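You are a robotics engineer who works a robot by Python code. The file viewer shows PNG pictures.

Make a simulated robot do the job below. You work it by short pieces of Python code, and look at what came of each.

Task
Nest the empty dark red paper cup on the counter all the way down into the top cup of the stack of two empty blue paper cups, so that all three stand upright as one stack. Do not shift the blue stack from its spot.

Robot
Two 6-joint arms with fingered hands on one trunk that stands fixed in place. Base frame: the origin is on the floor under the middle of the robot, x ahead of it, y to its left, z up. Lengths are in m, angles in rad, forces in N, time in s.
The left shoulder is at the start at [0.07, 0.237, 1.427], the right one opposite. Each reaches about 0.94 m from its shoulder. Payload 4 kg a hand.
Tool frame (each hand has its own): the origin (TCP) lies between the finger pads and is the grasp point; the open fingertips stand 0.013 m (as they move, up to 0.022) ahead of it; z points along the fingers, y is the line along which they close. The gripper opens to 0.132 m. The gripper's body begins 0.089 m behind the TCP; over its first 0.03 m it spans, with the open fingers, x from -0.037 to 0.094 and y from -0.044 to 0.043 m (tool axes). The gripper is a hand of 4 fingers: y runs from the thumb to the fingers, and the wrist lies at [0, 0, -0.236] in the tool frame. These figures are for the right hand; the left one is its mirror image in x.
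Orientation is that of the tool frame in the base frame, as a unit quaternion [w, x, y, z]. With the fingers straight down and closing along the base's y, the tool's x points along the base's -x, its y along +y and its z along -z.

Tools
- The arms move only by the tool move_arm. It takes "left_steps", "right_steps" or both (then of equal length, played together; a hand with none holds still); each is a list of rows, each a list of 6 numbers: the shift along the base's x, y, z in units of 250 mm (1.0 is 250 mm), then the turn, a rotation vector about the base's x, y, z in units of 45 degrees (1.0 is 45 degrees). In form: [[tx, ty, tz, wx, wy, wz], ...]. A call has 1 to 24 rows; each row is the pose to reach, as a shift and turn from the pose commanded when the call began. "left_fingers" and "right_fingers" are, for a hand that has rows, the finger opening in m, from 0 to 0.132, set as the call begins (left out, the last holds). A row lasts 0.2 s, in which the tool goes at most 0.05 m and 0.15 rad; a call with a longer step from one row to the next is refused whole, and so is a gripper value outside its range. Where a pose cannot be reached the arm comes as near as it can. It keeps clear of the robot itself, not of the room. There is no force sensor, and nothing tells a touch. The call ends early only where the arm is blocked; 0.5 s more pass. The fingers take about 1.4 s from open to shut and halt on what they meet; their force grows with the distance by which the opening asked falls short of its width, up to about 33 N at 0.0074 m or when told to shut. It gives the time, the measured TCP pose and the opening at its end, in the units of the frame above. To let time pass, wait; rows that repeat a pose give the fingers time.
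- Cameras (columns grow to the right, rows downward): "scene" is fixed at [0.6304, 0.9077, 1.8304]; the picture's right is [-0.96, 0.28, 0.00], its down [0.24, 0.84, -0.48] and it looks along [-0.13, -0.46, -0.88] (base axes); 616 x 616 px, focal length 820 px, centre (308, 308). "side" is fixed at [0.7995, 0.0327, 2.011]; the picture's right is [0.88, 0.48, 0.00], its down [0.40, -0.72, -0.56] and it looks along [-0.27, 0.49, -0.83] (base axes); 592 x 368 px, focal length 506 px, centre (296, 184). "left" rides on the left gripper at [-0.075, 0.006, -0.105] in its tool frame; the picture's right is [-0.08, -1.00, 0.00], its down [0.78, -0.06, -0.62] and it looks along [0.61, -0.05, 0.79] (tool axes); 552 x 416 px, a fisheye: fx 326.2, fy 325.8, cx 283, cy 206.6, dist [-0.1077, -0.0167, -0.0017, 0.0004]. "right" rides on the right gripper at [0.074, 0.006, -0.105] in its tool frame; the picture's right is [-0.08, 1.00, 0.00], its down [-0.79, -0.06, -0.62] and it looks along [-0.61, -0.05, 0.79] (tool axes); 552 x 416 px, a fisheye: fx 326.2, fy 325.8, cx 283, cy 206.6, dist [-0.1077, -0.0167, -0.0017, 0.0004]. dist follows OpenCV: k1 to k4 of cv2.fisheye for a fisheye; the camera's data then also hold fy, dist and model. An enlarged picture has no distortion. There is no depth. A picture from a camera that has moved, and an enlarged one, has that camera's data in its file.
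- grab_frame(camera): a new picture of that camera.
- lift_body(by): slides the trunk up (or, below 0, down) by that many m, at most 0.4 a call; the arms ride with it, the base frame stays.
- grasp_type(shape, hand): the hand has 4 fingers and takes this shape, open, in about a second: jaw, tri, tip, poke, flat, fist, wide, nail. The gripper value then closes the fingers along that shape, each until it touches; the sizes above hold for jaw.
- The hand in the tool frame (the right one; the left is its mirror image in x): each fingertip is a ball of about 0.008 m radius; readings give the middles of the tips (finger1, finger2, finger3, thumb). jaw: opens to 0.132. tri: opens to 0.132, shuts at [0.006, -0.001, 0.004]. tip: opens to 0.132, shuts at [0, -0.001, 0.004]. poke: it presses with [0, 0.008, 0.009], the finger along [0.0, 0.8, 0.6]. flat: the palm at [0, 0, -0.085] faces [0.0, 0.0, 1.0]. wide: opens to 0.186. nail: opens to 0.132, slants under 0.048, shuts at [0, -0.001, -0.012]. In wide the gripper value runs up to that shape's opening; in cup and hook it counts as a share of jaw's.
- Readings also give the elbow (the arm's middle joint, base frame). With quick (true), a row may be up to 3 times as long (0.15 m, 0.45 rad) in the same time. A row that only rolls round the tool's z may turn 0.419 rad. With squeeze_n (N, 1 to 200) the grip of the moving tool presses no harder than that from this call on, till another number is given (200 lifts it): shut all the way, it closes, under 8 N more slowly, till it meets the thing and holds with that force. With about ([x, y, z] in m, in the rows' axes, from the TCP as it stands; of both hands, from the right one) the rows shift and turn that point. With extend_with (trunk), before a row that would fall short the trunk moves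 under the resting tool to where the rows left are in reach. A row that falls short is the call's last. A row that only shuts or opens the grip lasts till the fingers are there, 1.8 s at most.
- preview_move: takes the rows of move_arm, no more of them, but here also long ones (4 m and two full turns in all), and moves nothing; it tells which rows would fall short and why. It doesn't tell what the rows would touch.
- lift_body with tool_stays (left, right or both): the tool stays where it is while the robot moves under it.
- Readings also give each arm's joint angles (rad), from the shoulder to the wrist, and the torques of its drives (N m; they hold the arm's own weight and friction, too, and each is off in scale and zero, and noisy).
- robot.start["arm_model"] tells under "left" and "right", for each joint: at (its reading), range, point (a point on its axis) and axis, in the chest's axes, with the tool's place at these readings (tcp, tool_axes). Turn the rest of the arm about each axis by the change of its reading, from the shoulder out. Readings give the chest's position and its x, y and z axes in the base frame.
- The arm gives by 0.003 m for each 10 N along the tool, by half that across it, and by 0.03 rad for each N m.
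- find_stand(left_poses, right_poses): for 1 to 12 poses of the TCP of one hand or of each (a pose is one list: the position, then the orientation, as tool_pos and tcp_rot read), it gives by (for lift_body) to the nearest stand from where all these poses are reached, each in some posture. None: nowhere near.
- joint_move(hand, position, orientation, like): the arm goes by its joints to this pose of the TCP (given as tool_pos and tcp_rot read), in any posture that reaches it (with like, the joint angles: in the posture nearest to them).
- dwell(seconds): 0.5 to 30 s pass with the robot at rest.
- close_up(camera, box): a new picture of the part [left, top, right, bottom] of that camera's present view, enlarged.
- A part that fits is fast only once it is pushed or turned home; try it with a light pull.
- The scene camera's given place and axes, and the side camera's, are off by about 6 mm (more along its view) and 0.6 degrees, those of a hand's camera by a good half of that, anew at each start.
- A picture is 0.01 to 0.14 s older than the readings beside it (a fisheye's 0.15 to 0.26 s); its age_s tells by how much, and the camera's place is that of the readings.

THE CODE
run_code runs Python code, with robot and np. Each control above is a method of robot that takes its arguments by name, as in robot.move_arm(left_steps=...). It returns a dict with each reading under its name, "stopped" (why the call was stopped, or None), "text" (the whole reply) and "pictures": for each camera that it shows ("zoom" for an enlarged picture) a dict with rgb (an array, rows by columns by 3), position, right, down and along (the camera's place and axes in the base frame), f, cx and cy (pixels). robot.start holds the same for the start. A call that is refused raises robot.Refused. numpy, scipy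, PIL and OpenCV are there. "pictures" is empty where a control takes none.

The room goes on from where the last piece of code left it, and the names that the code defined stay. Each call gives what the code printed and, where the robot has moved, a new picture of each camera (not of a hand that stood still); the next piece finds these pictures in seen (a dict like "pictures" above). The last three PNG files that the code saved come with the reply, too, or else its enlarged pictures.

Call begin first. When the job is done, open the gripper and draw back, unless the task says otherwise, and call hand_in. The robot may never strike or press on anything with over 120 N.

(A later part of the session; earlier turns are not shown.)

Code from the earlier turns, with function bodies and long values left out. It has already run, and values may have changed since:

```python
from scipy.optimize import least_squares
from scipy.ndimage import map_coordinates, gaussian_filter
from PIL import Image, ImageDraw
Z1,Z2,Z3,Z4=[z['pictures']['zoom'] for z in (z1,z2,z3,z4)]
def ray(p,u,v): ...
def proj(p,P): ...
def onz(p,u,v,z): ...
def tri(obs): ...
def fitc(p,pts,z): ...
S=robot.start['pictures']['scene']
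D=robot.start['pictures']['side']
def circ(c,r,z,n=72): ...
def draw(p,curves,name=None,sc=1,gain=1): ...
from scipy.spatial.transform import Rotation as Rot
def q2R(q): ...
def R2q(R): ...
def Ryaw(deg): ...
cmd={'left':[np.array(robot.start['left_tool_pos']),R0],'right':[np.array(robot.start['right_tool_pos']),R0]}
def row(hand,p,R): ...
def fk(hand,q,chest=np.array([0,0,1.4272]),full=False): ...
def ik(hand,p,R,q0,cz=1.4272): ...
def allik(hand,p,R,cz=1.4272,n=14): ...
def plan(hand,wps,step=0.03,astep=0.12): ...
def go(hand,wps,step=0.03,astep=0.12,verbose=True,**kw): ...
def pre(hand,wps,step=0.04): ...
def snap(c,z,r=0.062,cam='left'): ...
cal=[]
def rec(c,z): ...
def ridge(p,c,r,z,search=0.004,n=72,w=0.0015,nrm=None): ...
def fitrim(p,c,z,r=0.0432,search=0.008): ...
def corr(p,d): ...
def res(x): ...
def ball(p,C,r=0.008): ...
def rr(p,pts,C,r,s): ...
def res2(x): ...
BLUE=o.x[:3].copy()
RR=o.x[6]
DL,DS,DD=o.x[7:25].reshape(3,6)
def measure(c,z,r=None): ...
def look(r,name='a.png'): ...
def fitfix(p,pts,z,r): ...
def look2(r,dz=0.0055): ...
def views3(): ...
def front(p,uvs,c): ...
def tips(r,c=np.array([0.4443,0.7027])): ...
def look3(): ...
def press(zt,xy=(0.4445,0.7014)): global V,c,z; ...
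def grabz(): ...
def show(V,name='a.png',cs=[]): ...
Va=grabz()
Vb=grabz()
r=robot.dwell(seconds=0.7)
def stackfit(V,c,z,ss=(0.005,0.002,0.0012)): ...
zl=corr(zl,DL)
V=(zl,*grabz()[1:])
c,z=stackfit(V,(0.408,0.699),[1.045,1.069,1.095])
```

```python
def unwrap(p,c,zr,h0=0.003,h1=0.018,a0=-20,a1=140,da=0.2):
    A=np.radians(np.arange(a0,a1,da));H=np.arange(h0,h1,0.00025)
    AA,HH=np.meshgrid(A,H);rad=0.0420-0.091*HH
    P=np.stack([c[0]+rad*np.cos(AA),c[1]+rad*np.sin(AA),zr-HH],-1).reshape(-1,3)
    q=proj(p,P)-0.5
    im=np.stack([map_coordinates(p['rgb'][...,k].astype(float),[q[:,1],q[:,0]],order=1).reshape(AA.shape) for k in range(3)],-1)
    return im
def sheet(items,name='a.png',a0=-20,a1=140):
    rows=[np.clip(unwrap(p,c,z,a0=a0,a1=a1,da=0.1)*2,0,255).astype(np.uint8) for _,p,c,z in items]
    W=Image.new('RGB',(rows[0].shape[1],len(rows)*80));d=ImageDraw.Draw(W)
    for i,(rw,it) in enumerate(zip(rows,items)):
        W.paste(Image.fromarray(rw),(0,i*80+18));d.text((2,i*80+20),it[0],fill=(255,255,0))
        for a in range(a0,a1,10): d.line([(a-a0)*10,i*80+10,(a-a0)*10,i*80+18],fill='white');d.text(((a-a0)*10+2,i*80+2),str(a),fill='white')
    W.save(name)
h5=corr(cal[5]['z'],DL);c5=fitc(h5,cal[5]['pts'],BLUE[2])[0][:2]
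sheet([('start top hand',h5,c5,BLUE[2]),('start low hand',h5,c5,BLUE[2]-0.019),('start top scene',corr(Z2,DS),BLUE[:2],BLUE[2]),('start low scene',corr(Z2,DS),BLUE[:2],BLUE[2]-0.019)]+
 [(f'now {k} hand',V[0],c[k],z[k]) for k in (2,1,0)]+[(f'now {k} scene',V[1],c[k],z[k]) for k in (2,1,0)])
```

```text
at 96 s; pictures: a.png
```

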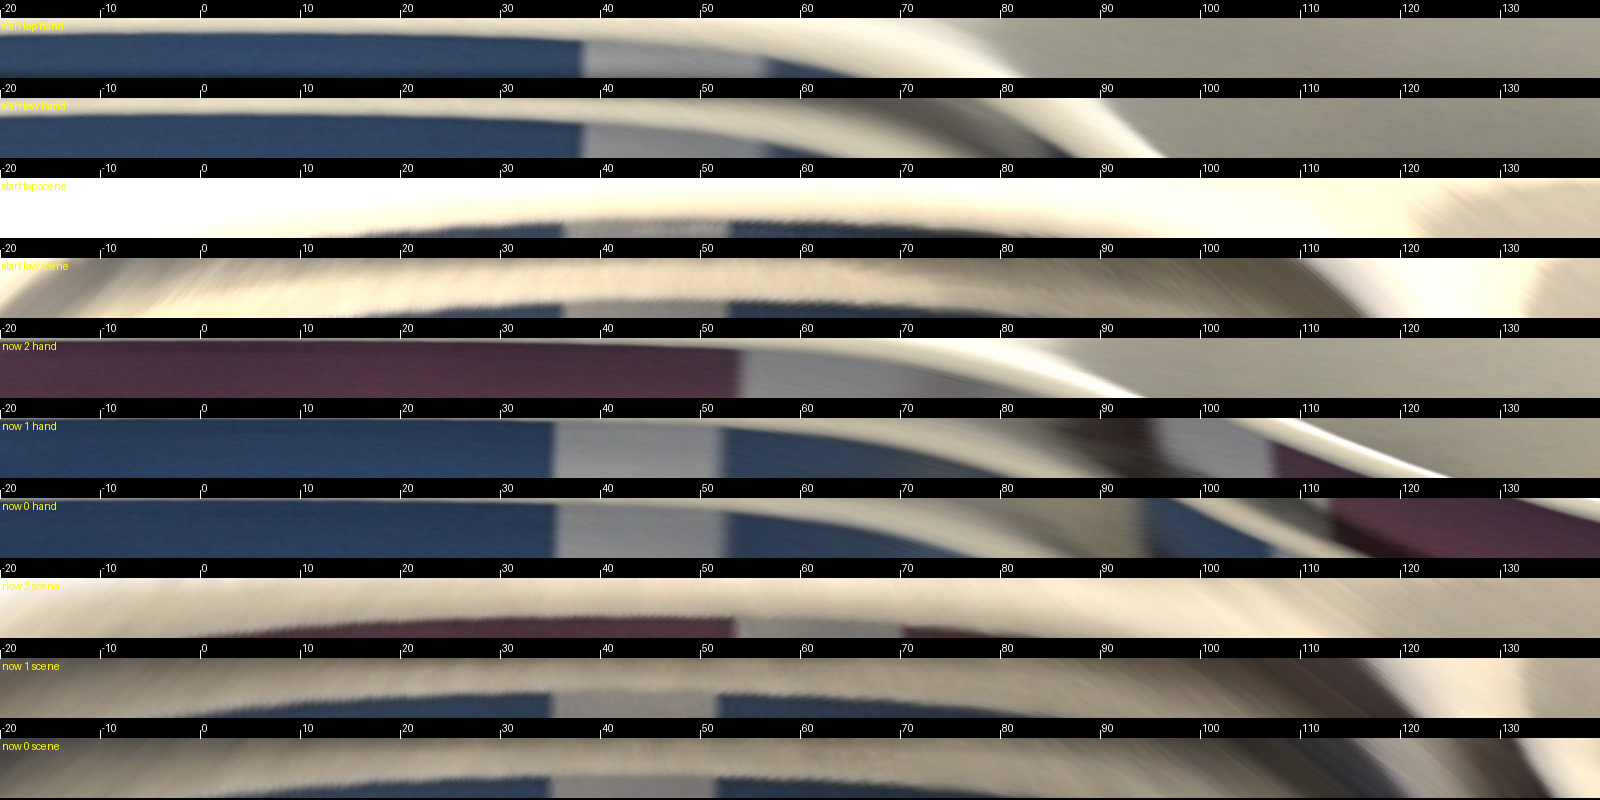

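```python
rr_=cal[-1]['r'];pp=cal[-1]['p'];Rt=q2R(rr_['left_tcp_rot']);Pt=np.array(rr_['left_tool_pos'])
def ontool(u,v,x):
    o=Rt.inv().apply(pp['position']-Pt);d=Rt.inv().apply(ray(pp,u,v));return np.round(o+d*(x-o[0])/d[0],4)[1:]
print('open thumb joints',ontool(461,213,-0.011),ontool(459,264,-0.012),'finger joints',ontool(95,144,-0.034),ontool(76,195,-0.035))
print('0.083 thumb joints',ontool(425,211,-0.011),ontool(468,270,-0.012),'finger joints',ontool(121,139,-0.034),ontool(76,196,-0.035))
print('thumb inner edge open',[ontool(u,v,0) for u,v in ((428,240),(417,290),(400,330),(385,365),(378,385))])
print('thumb inner edge .083',[ontool(u,v,0) for u,v in ((392,235),(425,290),(405,335),(388,370))])
print('finger1 inner edge',[ontool(u,v,-0.023) for u,v in ((115,220),(130,270),(155,320),(180,370))])
print('palm edge',ontool(280,391,-0.035),ontool(280,391,-0.025))
```

```text
open thumb joints [-0.0694 -0.0203] [-0.0545 -0.0484] finger joints [ 0.0636 -0.0252] [ 0.0534 -0.0538]
0.083 thumb joints [-0.0513 -0.0205] [-0.0573 -0.0512] finger joints [ 0.0542 -0.0224] [ 0.0532 -0.0542]
thumb inner edge open [array([-0.0557, -0.0244]), array([-0.0431, -0.0485]), array([-0.0334, -0.0633]), array([-0.0268, -0.0745]), array([-0.024 , -0.0805])]
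thumb inner edge .083 [array([-0.0403, -0.022 ]), array([-0.0462, -0.0487]), array([-0.0347, -0.0652]), array([-0.0274, -0.0762])]
finger1 inner edge [array([ 0.0467, -0.0482]), array([ 0.036 , -0.0643]), array([ 0.0268, -0.0761]), array([ 0.02  , -0.0862])]
palm edge [ 0.0033 -0.0924] [ 0.0027 -0.0891]
at 96 s; pictures: none, as the robot has not moved
```

```python
def Rside(psi,pit):
    psi,pit=np.radians([psi,pit]);zt=np.array([np.cos(pit)*np.cos(psi),np.cos(pit)*np.sin(psi),-np.sin(pit)])
    yt=np.array([-np.sin(psi),np.cos(psi),0]);return Rot.from_matrix(np.stack([np.cross(yt,zt),yt,zt],1))
print(Rside(0,90).as_quat(),Rside(45,15).as_matrix()[:,0])
C0=np.array([0.4067,0.6953,1.005]);C1=np.array([*BLUE[:2],1.005])
for cz in (1.45,1.33):
  for psi in (10,30,50,70):
    R=Rside(psi,15);zt=R.as_matrix()[:,2]
    o,b=allik('left',C0,R,cz,n=6)
    for q in o:
        if q[5]>0: continue
        q1,e1=ik('left',C1,R,q,cz);q2,e2=ik('left',C0-0.10*zt,R,q,cz)
        print(cz,psi,np.round(q,2),'elbow',np.round(fk('left',q,np.array([0,0,cz]),True)[2][3],2),np.round(q1,2),round(e1,3),np.round(q2,2),round(e2,3))
```

```text
[0.000000e+00 1.000000e+00 0.000000e+00 3.061617e-17] [-0.1830127  -0.1830127  -0.96592583]
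1.45 10 [-0.84  1.18  0.    1.38 -1.92 -0.64 -1.46] elbow [-0.01  0.57  1.34] [-0.65  1.1   0.    1.31 -2.12 -0.5  -1.35] 0.0 [-1.15  1.24  0.    1.45 -1.79 -0.97 -1.5 ] 0.028
1.45 30 [-0.8   1.12  0.    1.59 -1.15 -0.71 -2.17] elbow [-0.02  0.56  1.32] [-0.63  1.04  0.    1.52 -1.12 -0.57 -2.3 ] 0.0 [-1.15  1.25  0.    1.81 -1.12 -1.08 -2.09] 0.017
1.45 50 [-0.6   0.94  0.    1.68 -0.76 -0.93 -2.67] elbow [-0.02  0.53  1.26] [-0.45  0.86  0.    1.6  -0.74 -0.85 -2.8 ] 0.0 [-0.87  1.    0.    1.99 -0.78 -1.2  -2.6 ] 0.0
1.45 70 [-0.35  0.73  0.    1.64 -0.68 -1.21 -2.92] elbow [0.01 0.48 1.19] [-0.21  0.67  0.    1.53 -0.71 -1.16 -3.  ] 0.0 [-0.47  0.62  0.    1.93 -0.78 -1.39 -3.  ] 0.004
1.33 70 [-0.56  1.23  0.    1.96 -0.27 -1.51 -2.75] elbow [0.03 0.57 1.21] [-0.33  1.02  0.    1.85 -0.37 -1.42 -3.  ] 0.0 [-0.57  1.1   0.    2.24 -0.39 -1.75 -2.89] 0.0
at 96 s; pictures: none, as the robot has not moved
```

```python
cz=1.4496
Rs=Rside(45,15);zt=Rs.as_matrix()[:,2]
q=np.array([-0.65,0.98,0,1.66,2.3,0.87,0.6])
for p in (C1,C0,C0-0.05*zt,C0-0.09*zt,C0-0.09*zt+[0.03,-0.03,0.05],[0.40,0.56,1.12],[0.45,0.52,1.16],[0.50,0.50,1.20],[0.50,0.50,1.25]):
    q,e=ik('left',np.array(p),Rs,q,cz);pts=fk('left',q,np.array([0,0,cz]),True)[2]
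    print(np.round(p,3),np.round(q,2),round(e,4),'elbow',np.round(pts[3],2),'wrist',np.round(pts[5],2))
```

```text
[0.446 0.701 1.005] [-0.5   0.92  0.    1.59  2.35  0.78  0.43] 0.0 elbow [-0.01  0.52  1.24] wrist [0.29 0.54 1.07]
[0.407 0.695 1.005] [-0.66  0.99  0.    1.67  2.32  0.86  0.57] 0.0 elbow [-0.03  0.54  1.28] wrist [0.25 0.53 1.07]
[0.373 0.661 1.018] [-0.83  1.07  0.    1.83  2.33  1.03  0.64] 0.0 elbow [-0.04  0.55  1.31] wrist [0.21 0.5  1.08]
[0.345 0.634 1.028] [-0.96  1.12  0.    1.95  2.33  1.16  0.69] 0.0 elbow [-0.04  0.56  1.33] wrist [0.18 0.47 1.09]
[0.375 0.604 1.078] [-1.02  1.39  0.    2.11  2.53  1.38  0.73] 0.0 elbow [0.03 0.59 1.39] wrist [0.21 0.44 1.14]
[0.4  0.56 1.12] [-0.89  1.34  0.    2.26  2.6   1.45  0.53] 0.0 elbow [0.03 0.59 1.38] wrist [0.24 0.4  1.18]
[0.45 0.52 1.16] [-0.52  0.94  0.    2.31  2.61  1.36 -0.03] 0.0 elbow [-0.01  0.53  1.25] wrist [0.29 0.36 1.22]
[0.5 0.5 1.2] [-0.25  0.72  0.    2.3   2.65  1.37 -0.38] 0.0 elbow [0.03 0.47 1.18] wrist [0.34 0.34 1.26]
[0.5  0.5  1.25] [-0.19  0.87  0.    2.38  2.79  1.51 -0.37] 0.0 elbow [0.06 0.51 1.22] wrist [0.34 0.34 1.31]
at 96 s; pictures: none, as the robot has not moved
```

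```python
wp=[[0.50,0.71,1.19],[0.46,0.68,1.21],[0.45,0.58,1.23]]
pre('left',wp,0.03)
r=go('left',wp,step=0.025)
qa=np.array(r['left_joint angles'])
PS=np.array([0.46,0.50,1.23])
qb,e=ik('left',PS,Rs,[-0.5,1.05,0,2.3,2.7,1.45,0],cz);print(np.round(qb,2),e)
for t in np.linspace(0,1,11):
    P,Rt_,pts=fk('left',qa+(qb-qa)*t,np.array([0,0,cz]),full=True);print(np.round(P,2),np.round(Rt_[:,2],2),np.round(pts[5],2),np.round(pts[3],2))
```

```text
every row is in reach
left fingertips at the last pose, as now bent (base frame): [[0.474, 0.651, 1.225], [0.451, 0.651, 1.225], [0.428, 0.65, 1.225], [0.451, 0.508, 1.226]]
{'left_tool_pos': [0.4494, 0.5779, 1.2306], 'left_tcp_rot': [-0.001, 0.002, 1.0, 0.001], 'left_gripper_width': 0.1253, 'left_joint angles': [0.234, 1.365, 0.0, 1.689, 1.391, -1.831, 1.686], 'left_joint torques': [7.86, 18.36, 0.07, 1.27, 0.21, 0.16, 0.14], 'left_elbow': [0.1181, 0.5889, 1.3866], "left joints allow a turn about the tool's z of": [4.538, -1.222]} [0.0002, -0.0007, 1.4496]
[-0.41  1.08  0.    2.45  2.78  1.56 -0.08] 2.5969903795181112e-09
[0.45 0.58 1.23] [-0.  0. -1.] [0.45 0.58 1.47] [0.12 0.59 1.39]
[0.51 0.5  1.22] [ 0.25 -0.21 -0.95] [0.45 0.55 1.44] [0.11 0.59 1.37]
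[0.55 0.42 1.23] [ 0.45 -0.42 -0.78] [0.44 0.52 1.41] [0.11 0.58 1.36]
[0.58 0.36 1.26] [ 0.61 -0.58 -0.54] [0.44 0.5  1.39] [0.11 0.58 1.35]
[0.6  0.32 1.3 ] [ 0.74 -0.63 -0.26] [0.42 0.47 1.36] [0.1  0.58 1.34]
[0.61 0.32 1.34] [ 0.84 -0.54 -0.  ] [0.41 0.45 1.34] [0.09 0.57 1.33]
[0.61 0.34 1.37] [ 0.92 -0.34  0.17] [0.39 0.42 1.33] [0.08 0.57 1.32]
[0.6  0.38 1.36] [ 0.97 -0.07  0.22] [0.37 0.4  1.31] [0.07 0.57 1.31]
[0.57 0.43 1.33] [0.96 0.23 0.14] [0.35 0.38 1.3 ] [0.06 0.56 1.3 ]
[0.53 0.47 1.29] [ 0.87  0.49 -0.04] [0.32 0.36 1.29] [0.04 0.56 1.29]
[0.46 0.5  1.23] [ 0.68  0.68 -0.26] [0.3  0.34 1.29] [0.03 0.55 1.28]
at 98 s; pictures: scene, left, side
```

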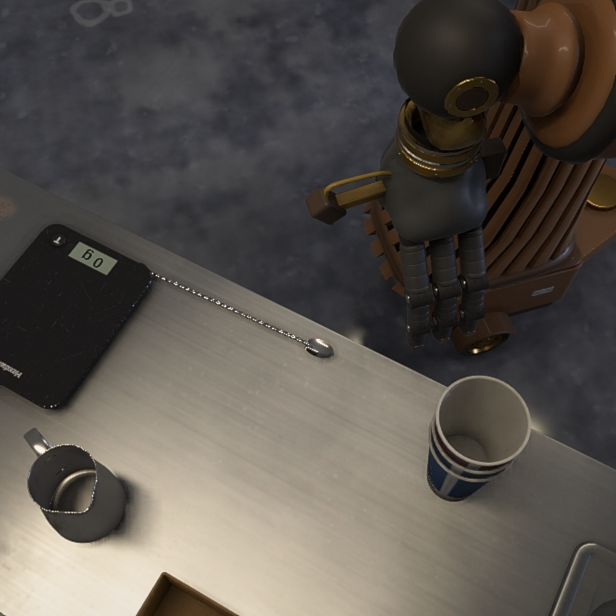

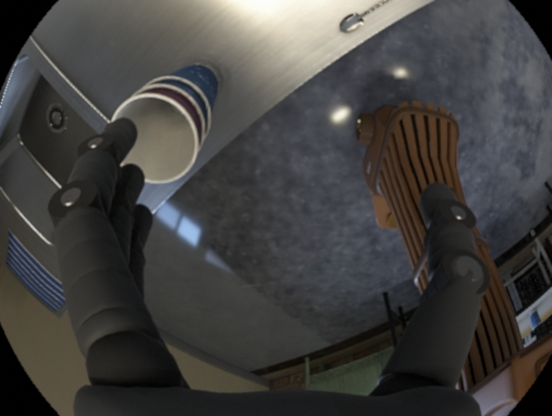

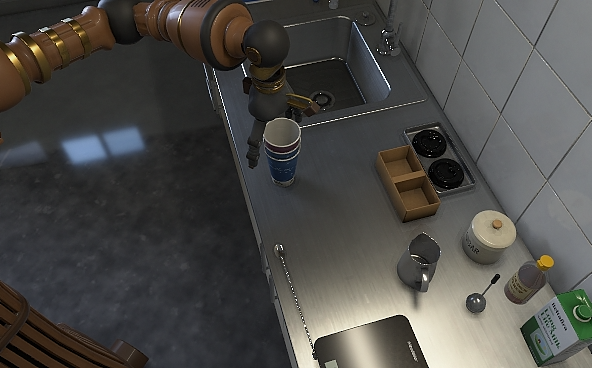

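```python
try:
    r=robot.joint_move(hand='left',position=PS.tolist(),orientation=R2q(Rs),like=qb.tolist())
    print(r['text']);cmd['left']=[PS.copy(),Rs]
    P1=C0-0.10*zt
    wp=[[0.40,0.54,1.13],[0.355,0.595,1.06],P1]
    pre('left',wp+[C0,C1,C1-0.1*zt],0.03)
except robot.Refused as ex: print('refused',ex)
```

```text
clock: 104.5
left_tool_pos: [0.4609, 0.4997, 1.2303]
left_tcp_rot: [0.562, -0.304, 0.734, 0.23]
left_gripper_width: 0.1253
left_shape: jaw
left_fingertips: [[-0.0228, 0.0711, 0.0058], [0.0004, 0.0716, 0.0053], [0.0232, 0.0699, 0.0062], [-0.0002, -0.0728, 0.0044]]
left_joint angles: [-0.419, 1.101, 0.0, 2.454, 2.789, 1.56, -0.063]
left_joint torques: [3.52, 11.04, -0.2, 4.6, -0.75, 0.01, 0.13]
left_elbow: [0.0335, 0.5529, 1.2884]
right_tool_pos: [0.6977, -0.2359, 1.135]
right_tcp_rot: [0.0, 0.0, 1.0, 0.0]
right_gripper_width: 0.132
right_shape: jaw
right_fingertips: [[0.0229, 0.074, 0.0047], [0.0001, 0.0735, 0.0053], [-0.0229, 0.0737, 0.0056], [-0.0004, -0.075, 0.0042]]
right_joint angles: [0.922, 0.0, 0.0, 1.073, 0.0, -1.995, -1.571]
right_joint torques: [27.49, -1.6, -1.38, 4.14, 0.23, -0.32, 0.1]
right_elbow: [0.3739, -0.2383, 1.2581]
trunk travel left (down, up): [-0.933, 0.007]
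chest position: [0.0003, -0.0004, 1.4496]
chest axes: [[1.0, 0.0001, -0.0003], [-0.0001, 1.0, 0.0], [0.0003, 0.0, 1.0]]
every row is in reach
left fingertips at the last pose, as now bent (base frame): [[0.336, 0.691, 1.052], [0.331, 0.687, 1.03], [0.329, 0.682, 1.007], [0.432, 0.585, 1.03]]
at 104 s; pictures: scene, left, side
```

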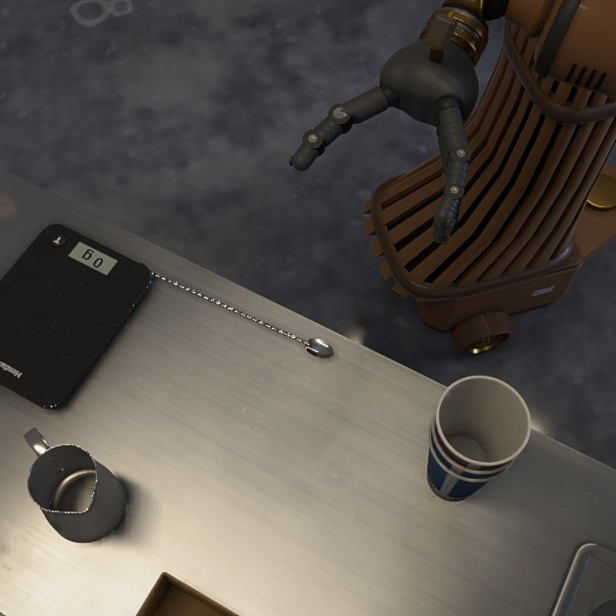

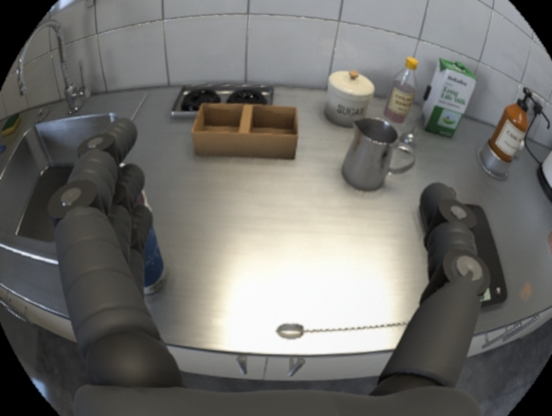

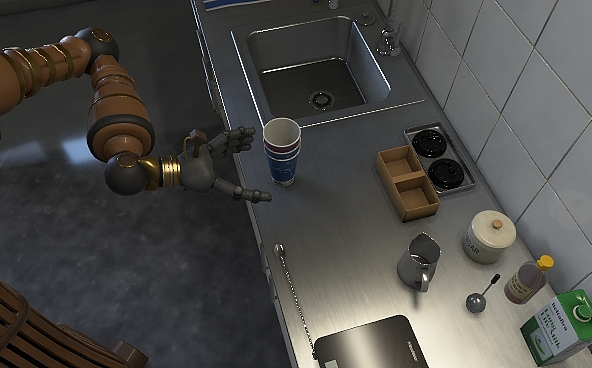

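```python
r=go('left',wp,step=0.02)
r=robot.dwell(seconds=0.7)
def grabz2(c):
    p,zl=snap(c,1.05,0.085);zl=corr(zl,DL)
    q=proj(corr(S,DS),[*c,1.03])[0];zs=corr(robot.close_up(camera='scene',box=[int(q[0]-85),int(q[1]-95),int(q[0]+85),int(q[1]+75)])['pictures']['zoom'],DS)
    q=proj(corr(D,DD),[*c,1.02])[0];zd=corr(robot.close_up(camera='side',box=[int(q[0]-75),int(q[1]-47),int(q[0]+75),int(q[1]+46)])['pictures']['zoom'],DD)
    return zl,zs,zd
V=grabz2(c[0]);c,z=stackfit(V,c[0],z,ss=(0.003,0.002,0.0012));show(V,cs=[circ(c[k],RR,z[k],20) for k in range(3)])
```

```text
{'left_tool_pos': [0.3386, 0.626, 1.0313], 'left_tcp_rot': [0.563, -0.304, 0.733, 0.231], 'left_gripper_width': 0.1253, 'left_joint angles': [-1.002, 1.145, 0.0, 1.977, 2.323, 1.196, 0.721], 'left_joint torques': [-2.37, 7.69, -0.08, 3.36, -0.39, 0.76, 0.14], 'left_elbow': [-0.0403, 0.5642, 1.3444], "left joints allow a turn about the tool's z of": [3.665, -2.269]} [-0.0002, -0.0001, 1.4496]
2 [0.4065 0.6955 1.0986] [85, 90, 89] 0.00015
1 [0.4066 0.6955 1.0715] [32, 32, 31] 0.00012
0 [0.4066 0.6955 1.0447] [32, 28, 31] 0.00012
pitches [0.0268 0.0271]
at 109 s; pictures: scene, left, side, a.png
```

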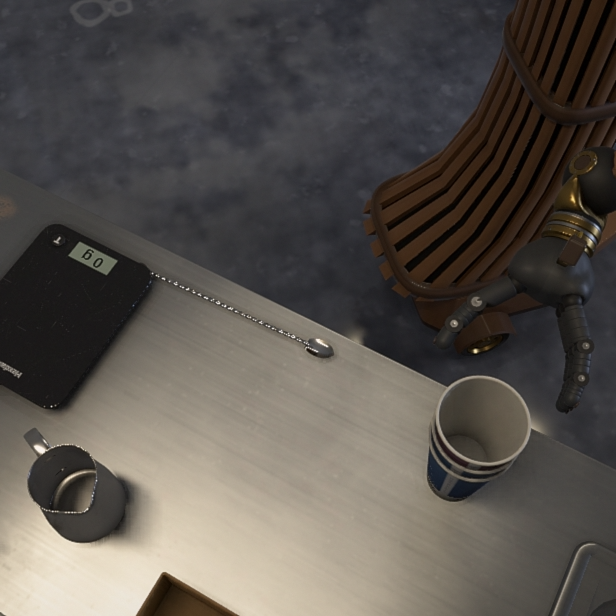

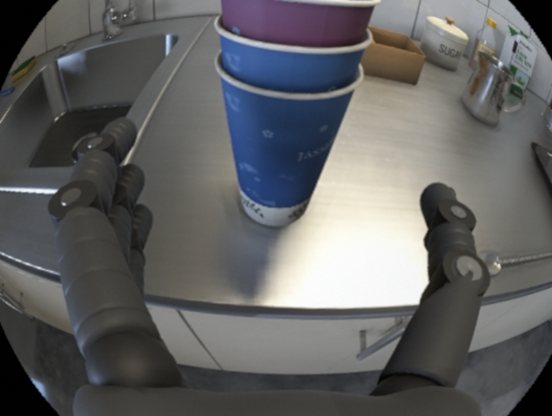

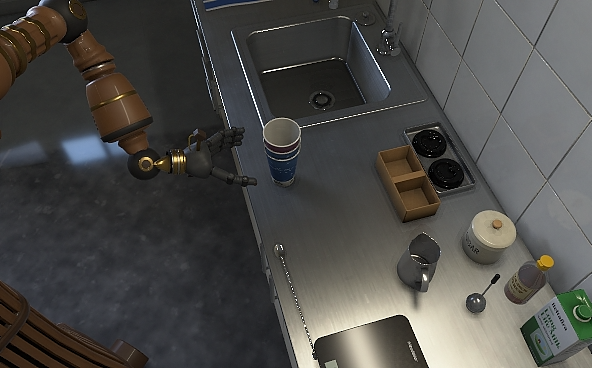

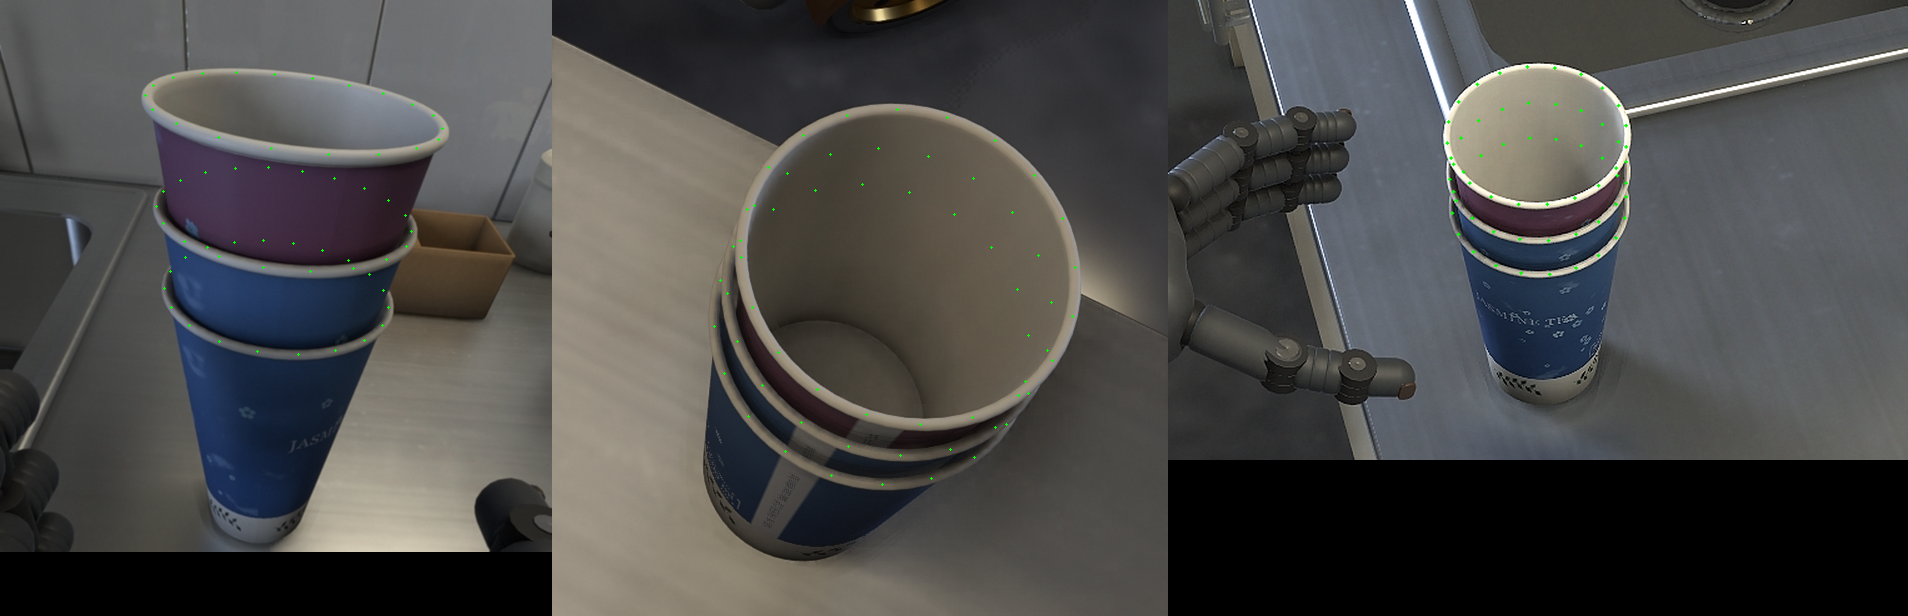

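```python
C0=np.array([0.4066,0.6955,1.002]);G0=C0-0.004*zt
r=go('left',[G0-0.04*zt+[-0.001,0.001,0],G0+[-0.001,0.001,0]],step=0.008)
r=robot.dwell(seconds=0.7);print(r['left_tool_pos'],r['left_tcp_rot'])
print('cup axis in tool',q2R(r['left_tcp_rot']).inv().apply(C0-np.array(r['left_tool_pos'])))
zs=robot.close_up(camera='scene',box=[390,310,610,530]);zd=robot.close_up(camera='side',box=[190,105,340,200])
```

```text
{'left_tool_pos': [0.4027, 0.6944, 1.0033], 'left_tcp_rot': [0.563, -0.305, 0.733, 0.232], 'left_gripper_width': 0.1253, 'left_joint angles': [-0.677, 0.993, 0.0, 1.676, 2.314, 0.869, 0.595], 'left_joint torques': [-1.12, 12.45, 0.0, 3.77, -0.55, 0.56, 0.15], 'left_elbow': [-0.0268, 0.5336, 1.2786], "left joints allow a turn about the tool's z of": [3.491, -2.269]} [0.0005, -0.0001, 1.4496]
[0.4025, 0.694, 1.0036] [0.563, -0.305, 0.733, 0.231]
cup axis in tool [ 0.00052447 -0.00182903  0.00424259]
at 112 s; pictures: scene, left, side, 190_zoom.png, 191_zoom.png
```

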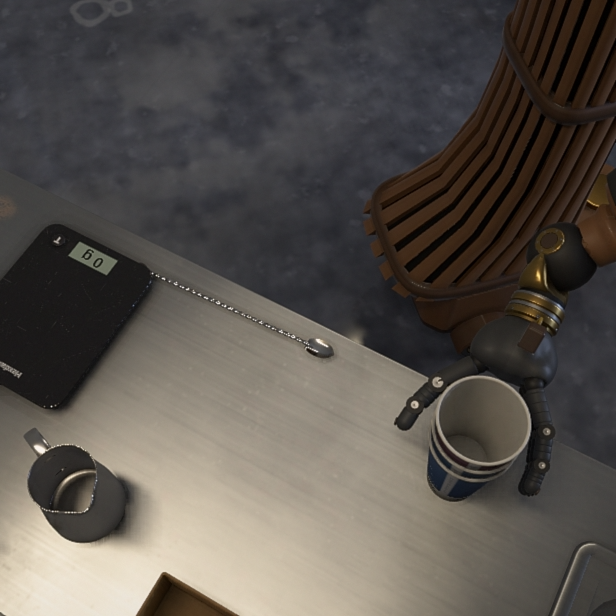

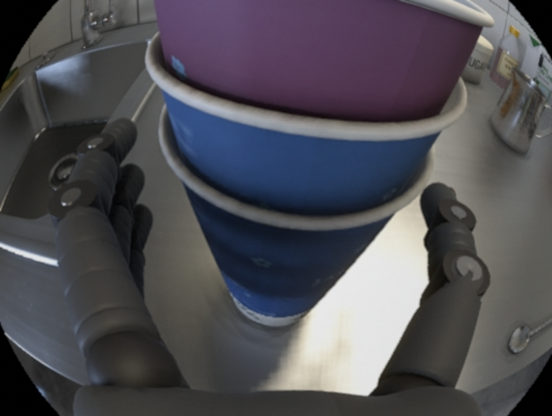

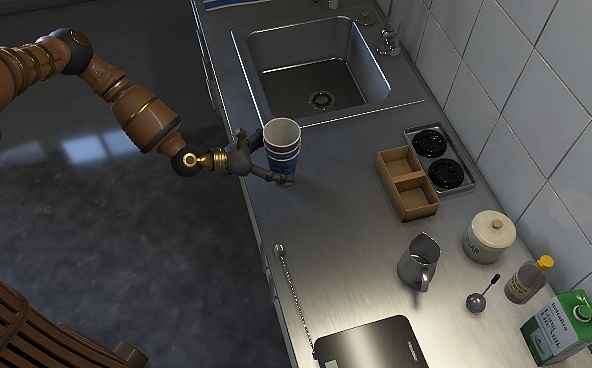

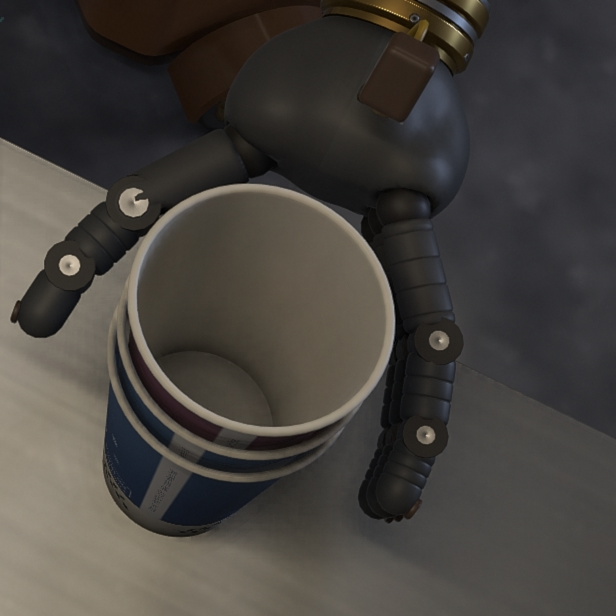

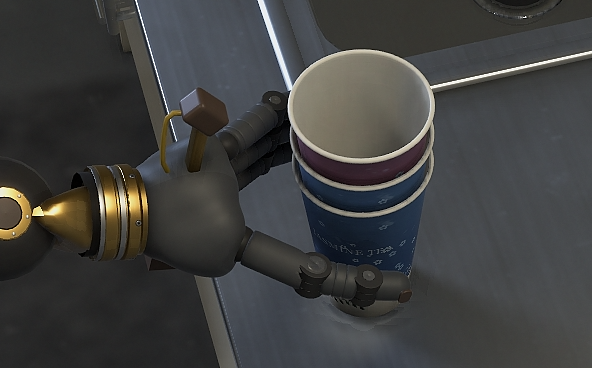

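```python
r=go('left',[G0],left_fingers=0.09,squeeze_n=2)
r=robot.dwell(seconds=1.5);print(r['left_tool_pos'],r['left_gripper_width'])
r=robot.move_arm(left_steps=[[0]*6]*8,left_fingers=0.0,squeeze_n=2)
r=robot.dwell(seconds=0.7);print(r['left_tool_pos'],r['left_gripper_width'],r['left_fingertips'])
def fixedviews(c):
    q=proj(corr(S,DS),[*c,1.03])[0];zs=corr(robot.close_up(camera='scene',box=[int(q[0]-85),int(q[1]-95),int(q[0]+85),int(q[1]+75)])['pictures']['zoom'],DS)
    q=proj(corr(D,DD),[*c,1.02])[0];zd=corr(robot.close_up(camera='side',box=[int(q[0]-75),int(q[1]-47),int(q[0]+75),int(q[1]+46)])['pictures']['zoom'],DD)
    return zs,zd
def check(c0,z0):
    F=fixedviews(c0);c,z=stackfit(F,c0,z0,ss=(0.004,0.002,0.0012));cs=[circ(c[k],RR,z[k],20) for k in range(3)]
    W=Image.new('RGB',(616+990,616));W.paste(draw(F[0],cs),(0,0));W.paste(draw(F[1],cs,gain=1.3).resize((990,616),Image.LANCZOS),(616,0));W.save('a.png')
    print('off spot',np.round(c[0]-BLUE[:2],4));return c,z
c,z=check(c[0],z)
```

```text
{'left_tool_pos': [0.4036, 0.6919, 1.0027], 'left_tcp_rot': [0.563, -0.305, 0.733, 0.232], 'left_gripper_width': 0.1051, 'left_joint angles': [-0.672, 0.988, 0.0, 1.677, 2.314, 0.867, 0.588], 'left_joint torques': [-0.28, 11.85, -0.18, 3.8, -0.54, 0.53, 0.14], 'left_elbow': [-0.0286, 0.5345, 1.2747], "left joints allow a turn about the tool's z of": [3.491, -2.443]} [0.0003, -0.0003, 1.4496]
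[0.4035, 0.6919, 1.0027] 0.0898
[0.4035, 0.6919, 1.0026] 0.0632 [[-0.0226, 0.0326, 0.0052], [0.0, 0.0323, 0.0052], [0.023, 0.0313, 0.0055], [-0.0003, -0.0487, 0.0043]]
2 [0.4044 0.6952 1.0967] [15, 3] 0.00041
1 [0.4085 0.6919 1.0765] [4, 2] 0.00011
0 [0.4088 0.6939 1.0477] [3, 4] 0.00015
pitches [0.0288 0.0202]
off spot [-0.0376 -0.0074]
at 118 s; pictures: scene, left, side, a.png
```

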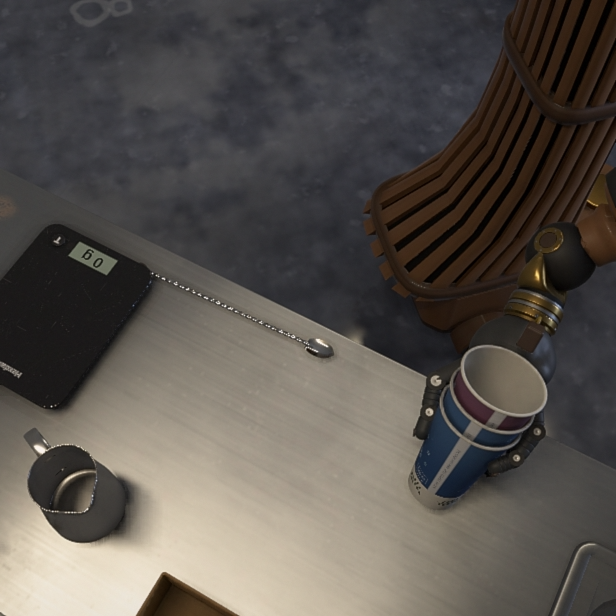

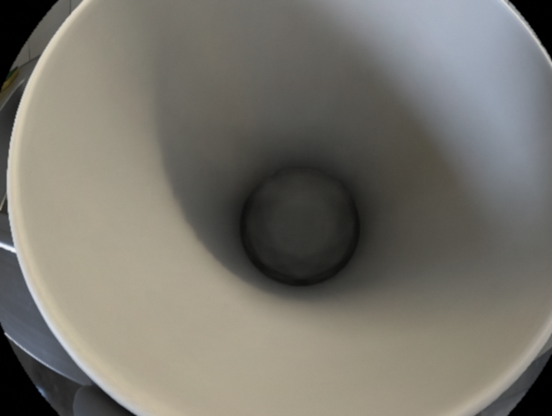

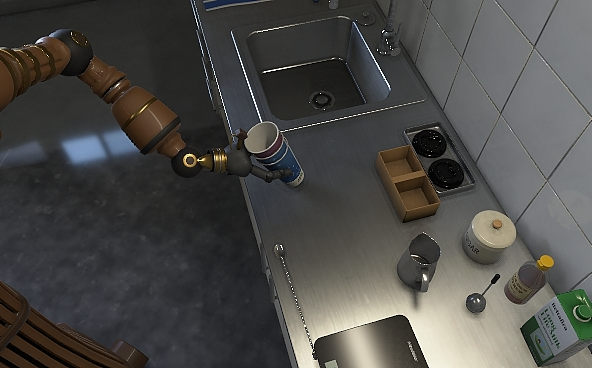

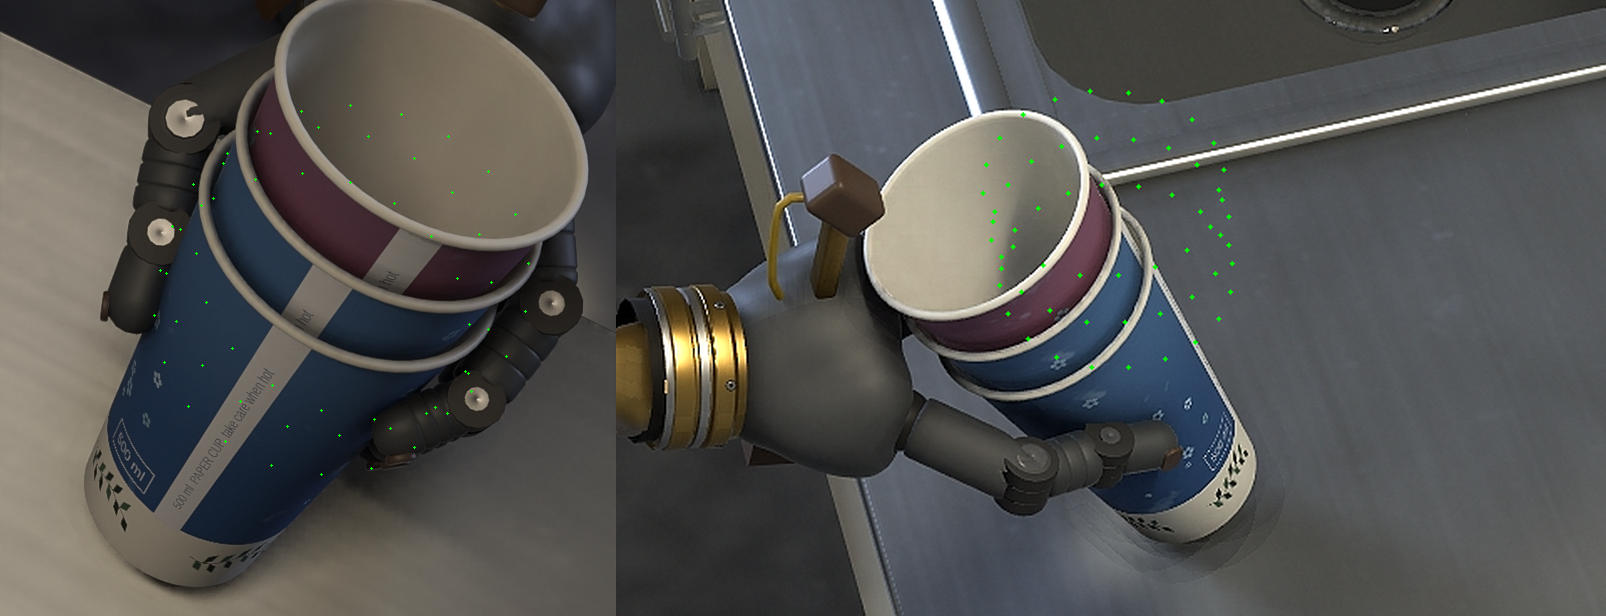

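```python
def fixedviews2(c):
    q=proj(corr(S,DS),c)[0];zs=corr(robot.close_up(camera='scene',box=[int(q[0]-100),int(q[1]-100),int(q[0]+100),int(q[1]+100)])['pictures']['zoom'],DS)
    q=proj(corr(D,DD),c)[0];zd=corr(robot.close_up(camera='side',box=[int(q[0]-75),int(q[1]-47),int(q[0]+75),int(q[1]+46)])['pictures']['zoom'],DD)
    return zs,zd
F=fixedviews2([0.405,0.69,1.02])
W=Image.new('RGB',(616+1184,736));W.paste(draw(F[0],[]),(0,0));W.paste(draw(F[1],[],gain=1.3).resize((1184,736),Image.LANCZOS),(616,0));W.save('a.png')
```

```text
at 118 s; pictures: a.png
```

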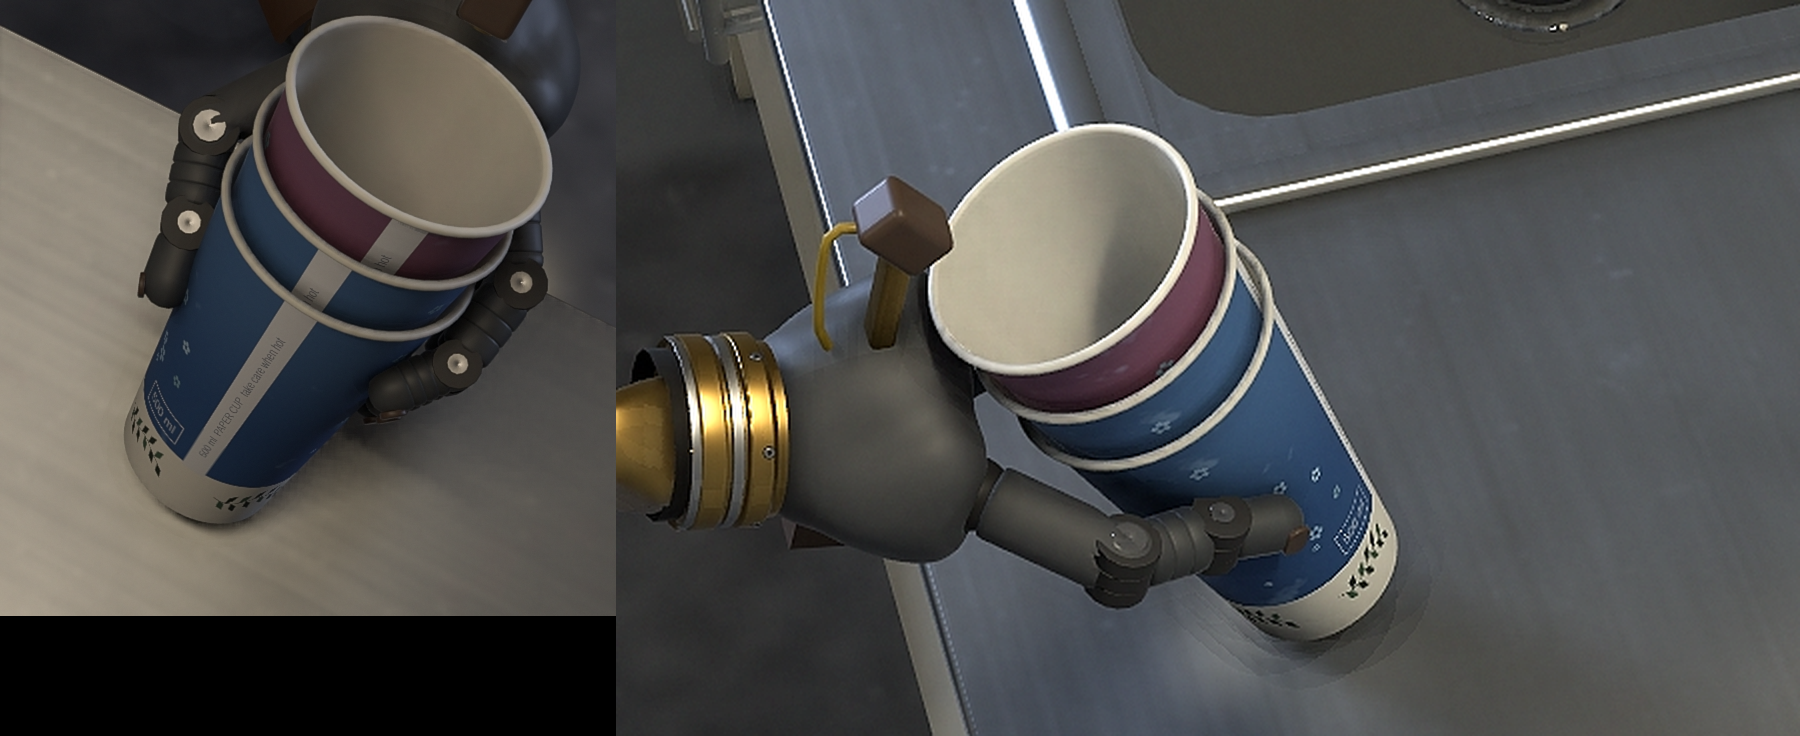

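```python
def axis_of(x): 
    a=np.array([x[3],x[4],1.0]);return a/np.linalg.norm(a)
def circ3(C,a,r,n=24):
    u=np.cross(a,[0,1,0]);u/=np.linalg.norm(u);v=np.cross(a,u);t=np.linspace(0,2*np.pi,n+1)
    return C+r*(np.outer(np.cos(t),u)+np.outer(np.sin(t),v))
def rings(x,n=24):  # x: low rim centre(3), slopes(2), pitches(2)
    a=axis_of(x);C=x[:3]
    return [circ3(C,a,RR,n),circ3(C+a*x[5],a,RR,n),circ3(C+a*(x[5]+x[6]),a,RR,n),circ3(C-a*HB,a,0.0298,n)]
HB=0.130
def fit3(obs,x0):
    def f(x):
        a=axis_of(x);out=[]
        for p,k,pts in obs:
            C=x[:3]+a*[0,x[5],x[5]+x[6],-HB][k];rad=RR if k<3 else 0.0298
            d=np.array([ray(p,u,v) for u,v in pts]);Q=p['position']+d*(((C-p['position'])@a)/(d@a))[:,None]
            out+=list(np.linalg.norm(Q-C,axis=1)-rad)
        return np.array(out)
    o=least_squares(f,x0,loss='soft_l1',f_scale=0.0005);x=o.x;a=axis_of(x)
    print('fit',np.round(x,4),'tilt',round(np.degrees(np.arccos(a[2])),1),'base',np.round(x[:3]-a*HB,4),'lowest',round(rings(x,72)[3][:,2].min(),4),'res',np.round(np.median(np.abs(o.fun)),5),len(o.fun));return x
sd_=lambda L:[((u-616)/2,v/2) for u,v in L]
obs=[(F[0],2,[(290,75),(365,20),(470,52),(547,165),(480,232),(385,205),(315,145),(525,215)]),(F[0],1,[(258,130),(290,210),(350,263),(425,284),(490,266)]),(F[0],0,[(227,185),(255,262),(320,318),(395,335),(450,320)]),(F[0],3,[(150,495),(215,524),(260,513)]),
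(F[1],2,sd_([(933,285),(980,180),(1110,128),(1192,205),(1150,305),(1020,369),(960,345)])),(F[1],1,sd_([(1230,240),(1190,340),(1060,418),(1010,405)])),(F[1],0,sd_([(1269,295),(1225,395),(1105,467),(1050,452)])),(F[1],3,sd_([(1398,545),(1370,612),(1305,640),(1260,632)]))]
X=fit3(obs,[0.395,0.675,1.045,-0.35,-0.3,0.027,0.027])
def show2(F,cs):
    W=Image.new('RGB',(616+990,616));W.paste(draw(F[0],cs),(0,0));W.paste(draw(F[1],cs,gain=1.3).resize((990,616),Image.LANCZOS),(616,0));W.save('a.png')
show2(F,rings(X))
Rt=q2R(r['left_tcp_rot']);Pt=np.array(r['left_tool_pos']);a=axis_of(X)
print('axis in tool',Rt.inv().apply(a),'low rim',Rt.inv().apply(X[:3]-Pt),'red rim',Rt.inv().apply(X[:3]+a*(X[5]+X[6])-Pt),'base',Rt.inv().apply(X[:3]-a*HB-Pt))
T=Pt+Rt.apply(r['left_fingertips'])
for t in T:
    h=(t-X[:3])@a;print('tip depth',round(h,4),'dist to wall',round(np.linalg.norm(t-X[:3]-h*a)-(0.042+0.091*h),4),'dir in tool',np.round(Rt.inv().apply(t-X[:3]-h*a),4))
print('counter check',fitc(corr(Z2,DS),[(150,500),(190,529),(235,540),(275,533)],0.915),fitc(corr(Z2,DS),[(150,500),(190,529),(235,540),(275,533)],0.92))
```

```text
fit [ 0.3895  0.6739  1.0446 -0.3863 -0.24    0.0283  0.0268] tilt 24.5 base [0.4352 0.7023 0.9262] lowest 0.9139 res 0.00043 40
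axis in tool [-0.7746903   0.08963798 -0.62595525] low rim [-0.03465281 -0.00302885 -0.03273588] red rim [-0.07734543  0.00191104 -0.06723182] base [ 0.06605693 -0.01468179  0.0486383 ]
tip depth -0.0299 dist to wall 0.005 dir in tool [-0.0111  0.0383  0.0192]
tip depth -0.0474 dist to wall 0.0028 dir in tool [-0.0021  0.0396  0.0083]
tip depth -0.0655 dist to wall 0.0048 dir in tool [ 0.0069  0.0402 -0.0028]
tip depth -0.0539 dist to wall 0.0045 dir in tool [-0.0074 -0.0408  0.0033]
counter check (array([0.44710257, 0.70041166, 0.03022425]), np.float64(8.224358971016185e-05)) (array([0.44815095, 0.70154609, 0.03005925]), np.float64(8.179459709898793e-05))
at 118 s; pictures: a.png
```

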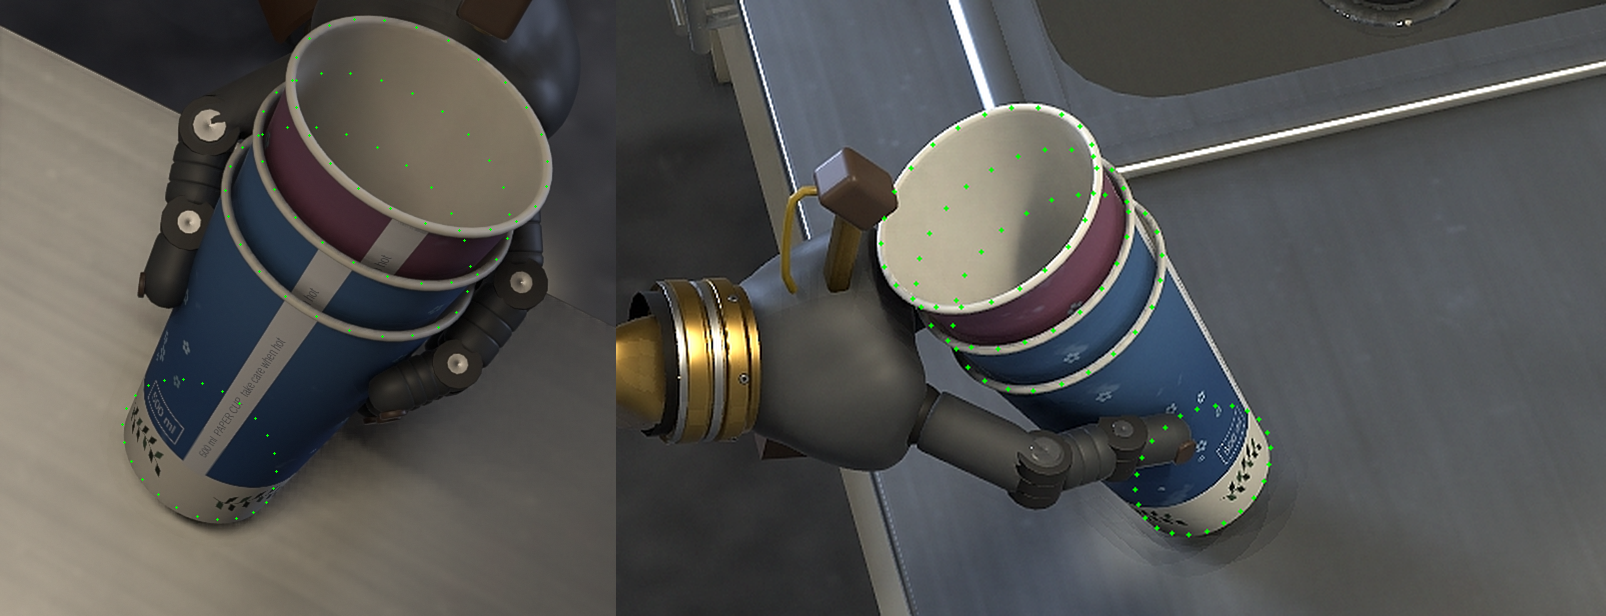

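```python
ZC=0.9142
def upright_poses(X,r,target,s_end=1.0,n=16):
    a=axis_of(X);B=X[:3]-a*HB;tilt=np.arccos(a[2]);ax=np.cross(a,[0,0,1.]);ax/=np.linalg.norm(ax)
    P0,Ra=cmd['left'];out=[]
    dz0=B[2]-(ZC+0.0298*np.sin(tilt))
    for s in np.linspace(0,s_end,n+1)[1:]:
        Q=Rot.from_rotvec(ax*tilt*s)
        Bs=np.r_[B[:2]+(np.array(target)-B[:2])*s,ZC+0.0298*np.sin(tilt*(1-s))+dz0*(1-s)]
        out.append((Bs+Q.apply(P0-B),Q*Ra))
    return out
UP=upright_poses(X,r,BLUE[:2],1.0,24)
q=np.array(r['left_joint angles'])
for p,R in UP[3::4]:
    q,e=ik('left',p,R,q,cz);print(np.round(p,4),np.round(R.as_matrix()[:,2],2),np.round(q,2),round(e,4))
print(robot.preview_move(left_steps=[row('left',*u) for u in UP])['text'])
```

```text
[0.4104 0.6955 1.0032] [ 0.67  0.67 -0.33] [-0.67  1.04  0.    1.69  2.46  0.86  0.51] 0.0
[0.4171 0.6984 1.0029] [ 0.64  0.66 -0.39] [-0.67  1.1   0.    1.71  2.6   0.84  0.43] 0.0
[0.4239 0.7012 1.0021] [ 0.62  0.64 -0.45] [-0.66  1.15  0.    1.71  2.74  0.82  0.35] 0.0
[0.4308 0.7042 1.0009] [ 0.59  0.62 -0.51] [-0.64  1.18  0.    1.7   2.86  0.8   0.27] 0.0034
[0.4376 0.7071 0.9993] [ 0.56  0.6  -0.57] [-0.64  1.17  0.    1.68  2.86  0.76  0.25] 0.0238
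[0.4445 0.7101 0.9972] [ 0.52  0.58 -0.62] [-1.15  1.78  0.    1.65  2.86  0.74  1.03] 0.032
left hand would fall short: row 18, 19, 20, 21, 22, 23, 24 (row 18: joint 4 at its end (1 is at the shoulder); short by 0.005 m and 0.052 rad; the last pose is in reach with the trunk moved by -0.6 m; with extend_with the robot looks for a place from which the rows are in reach)
left fingertips at the last pose, as now bent (base frame): [[0.437, 0.745, 1.015], [0.424, 0.737, 0.997], [0.414, 0.726, 0.979], [0.48, 0.677, 0.99]]
at 118 s; pictures: scene, side
```

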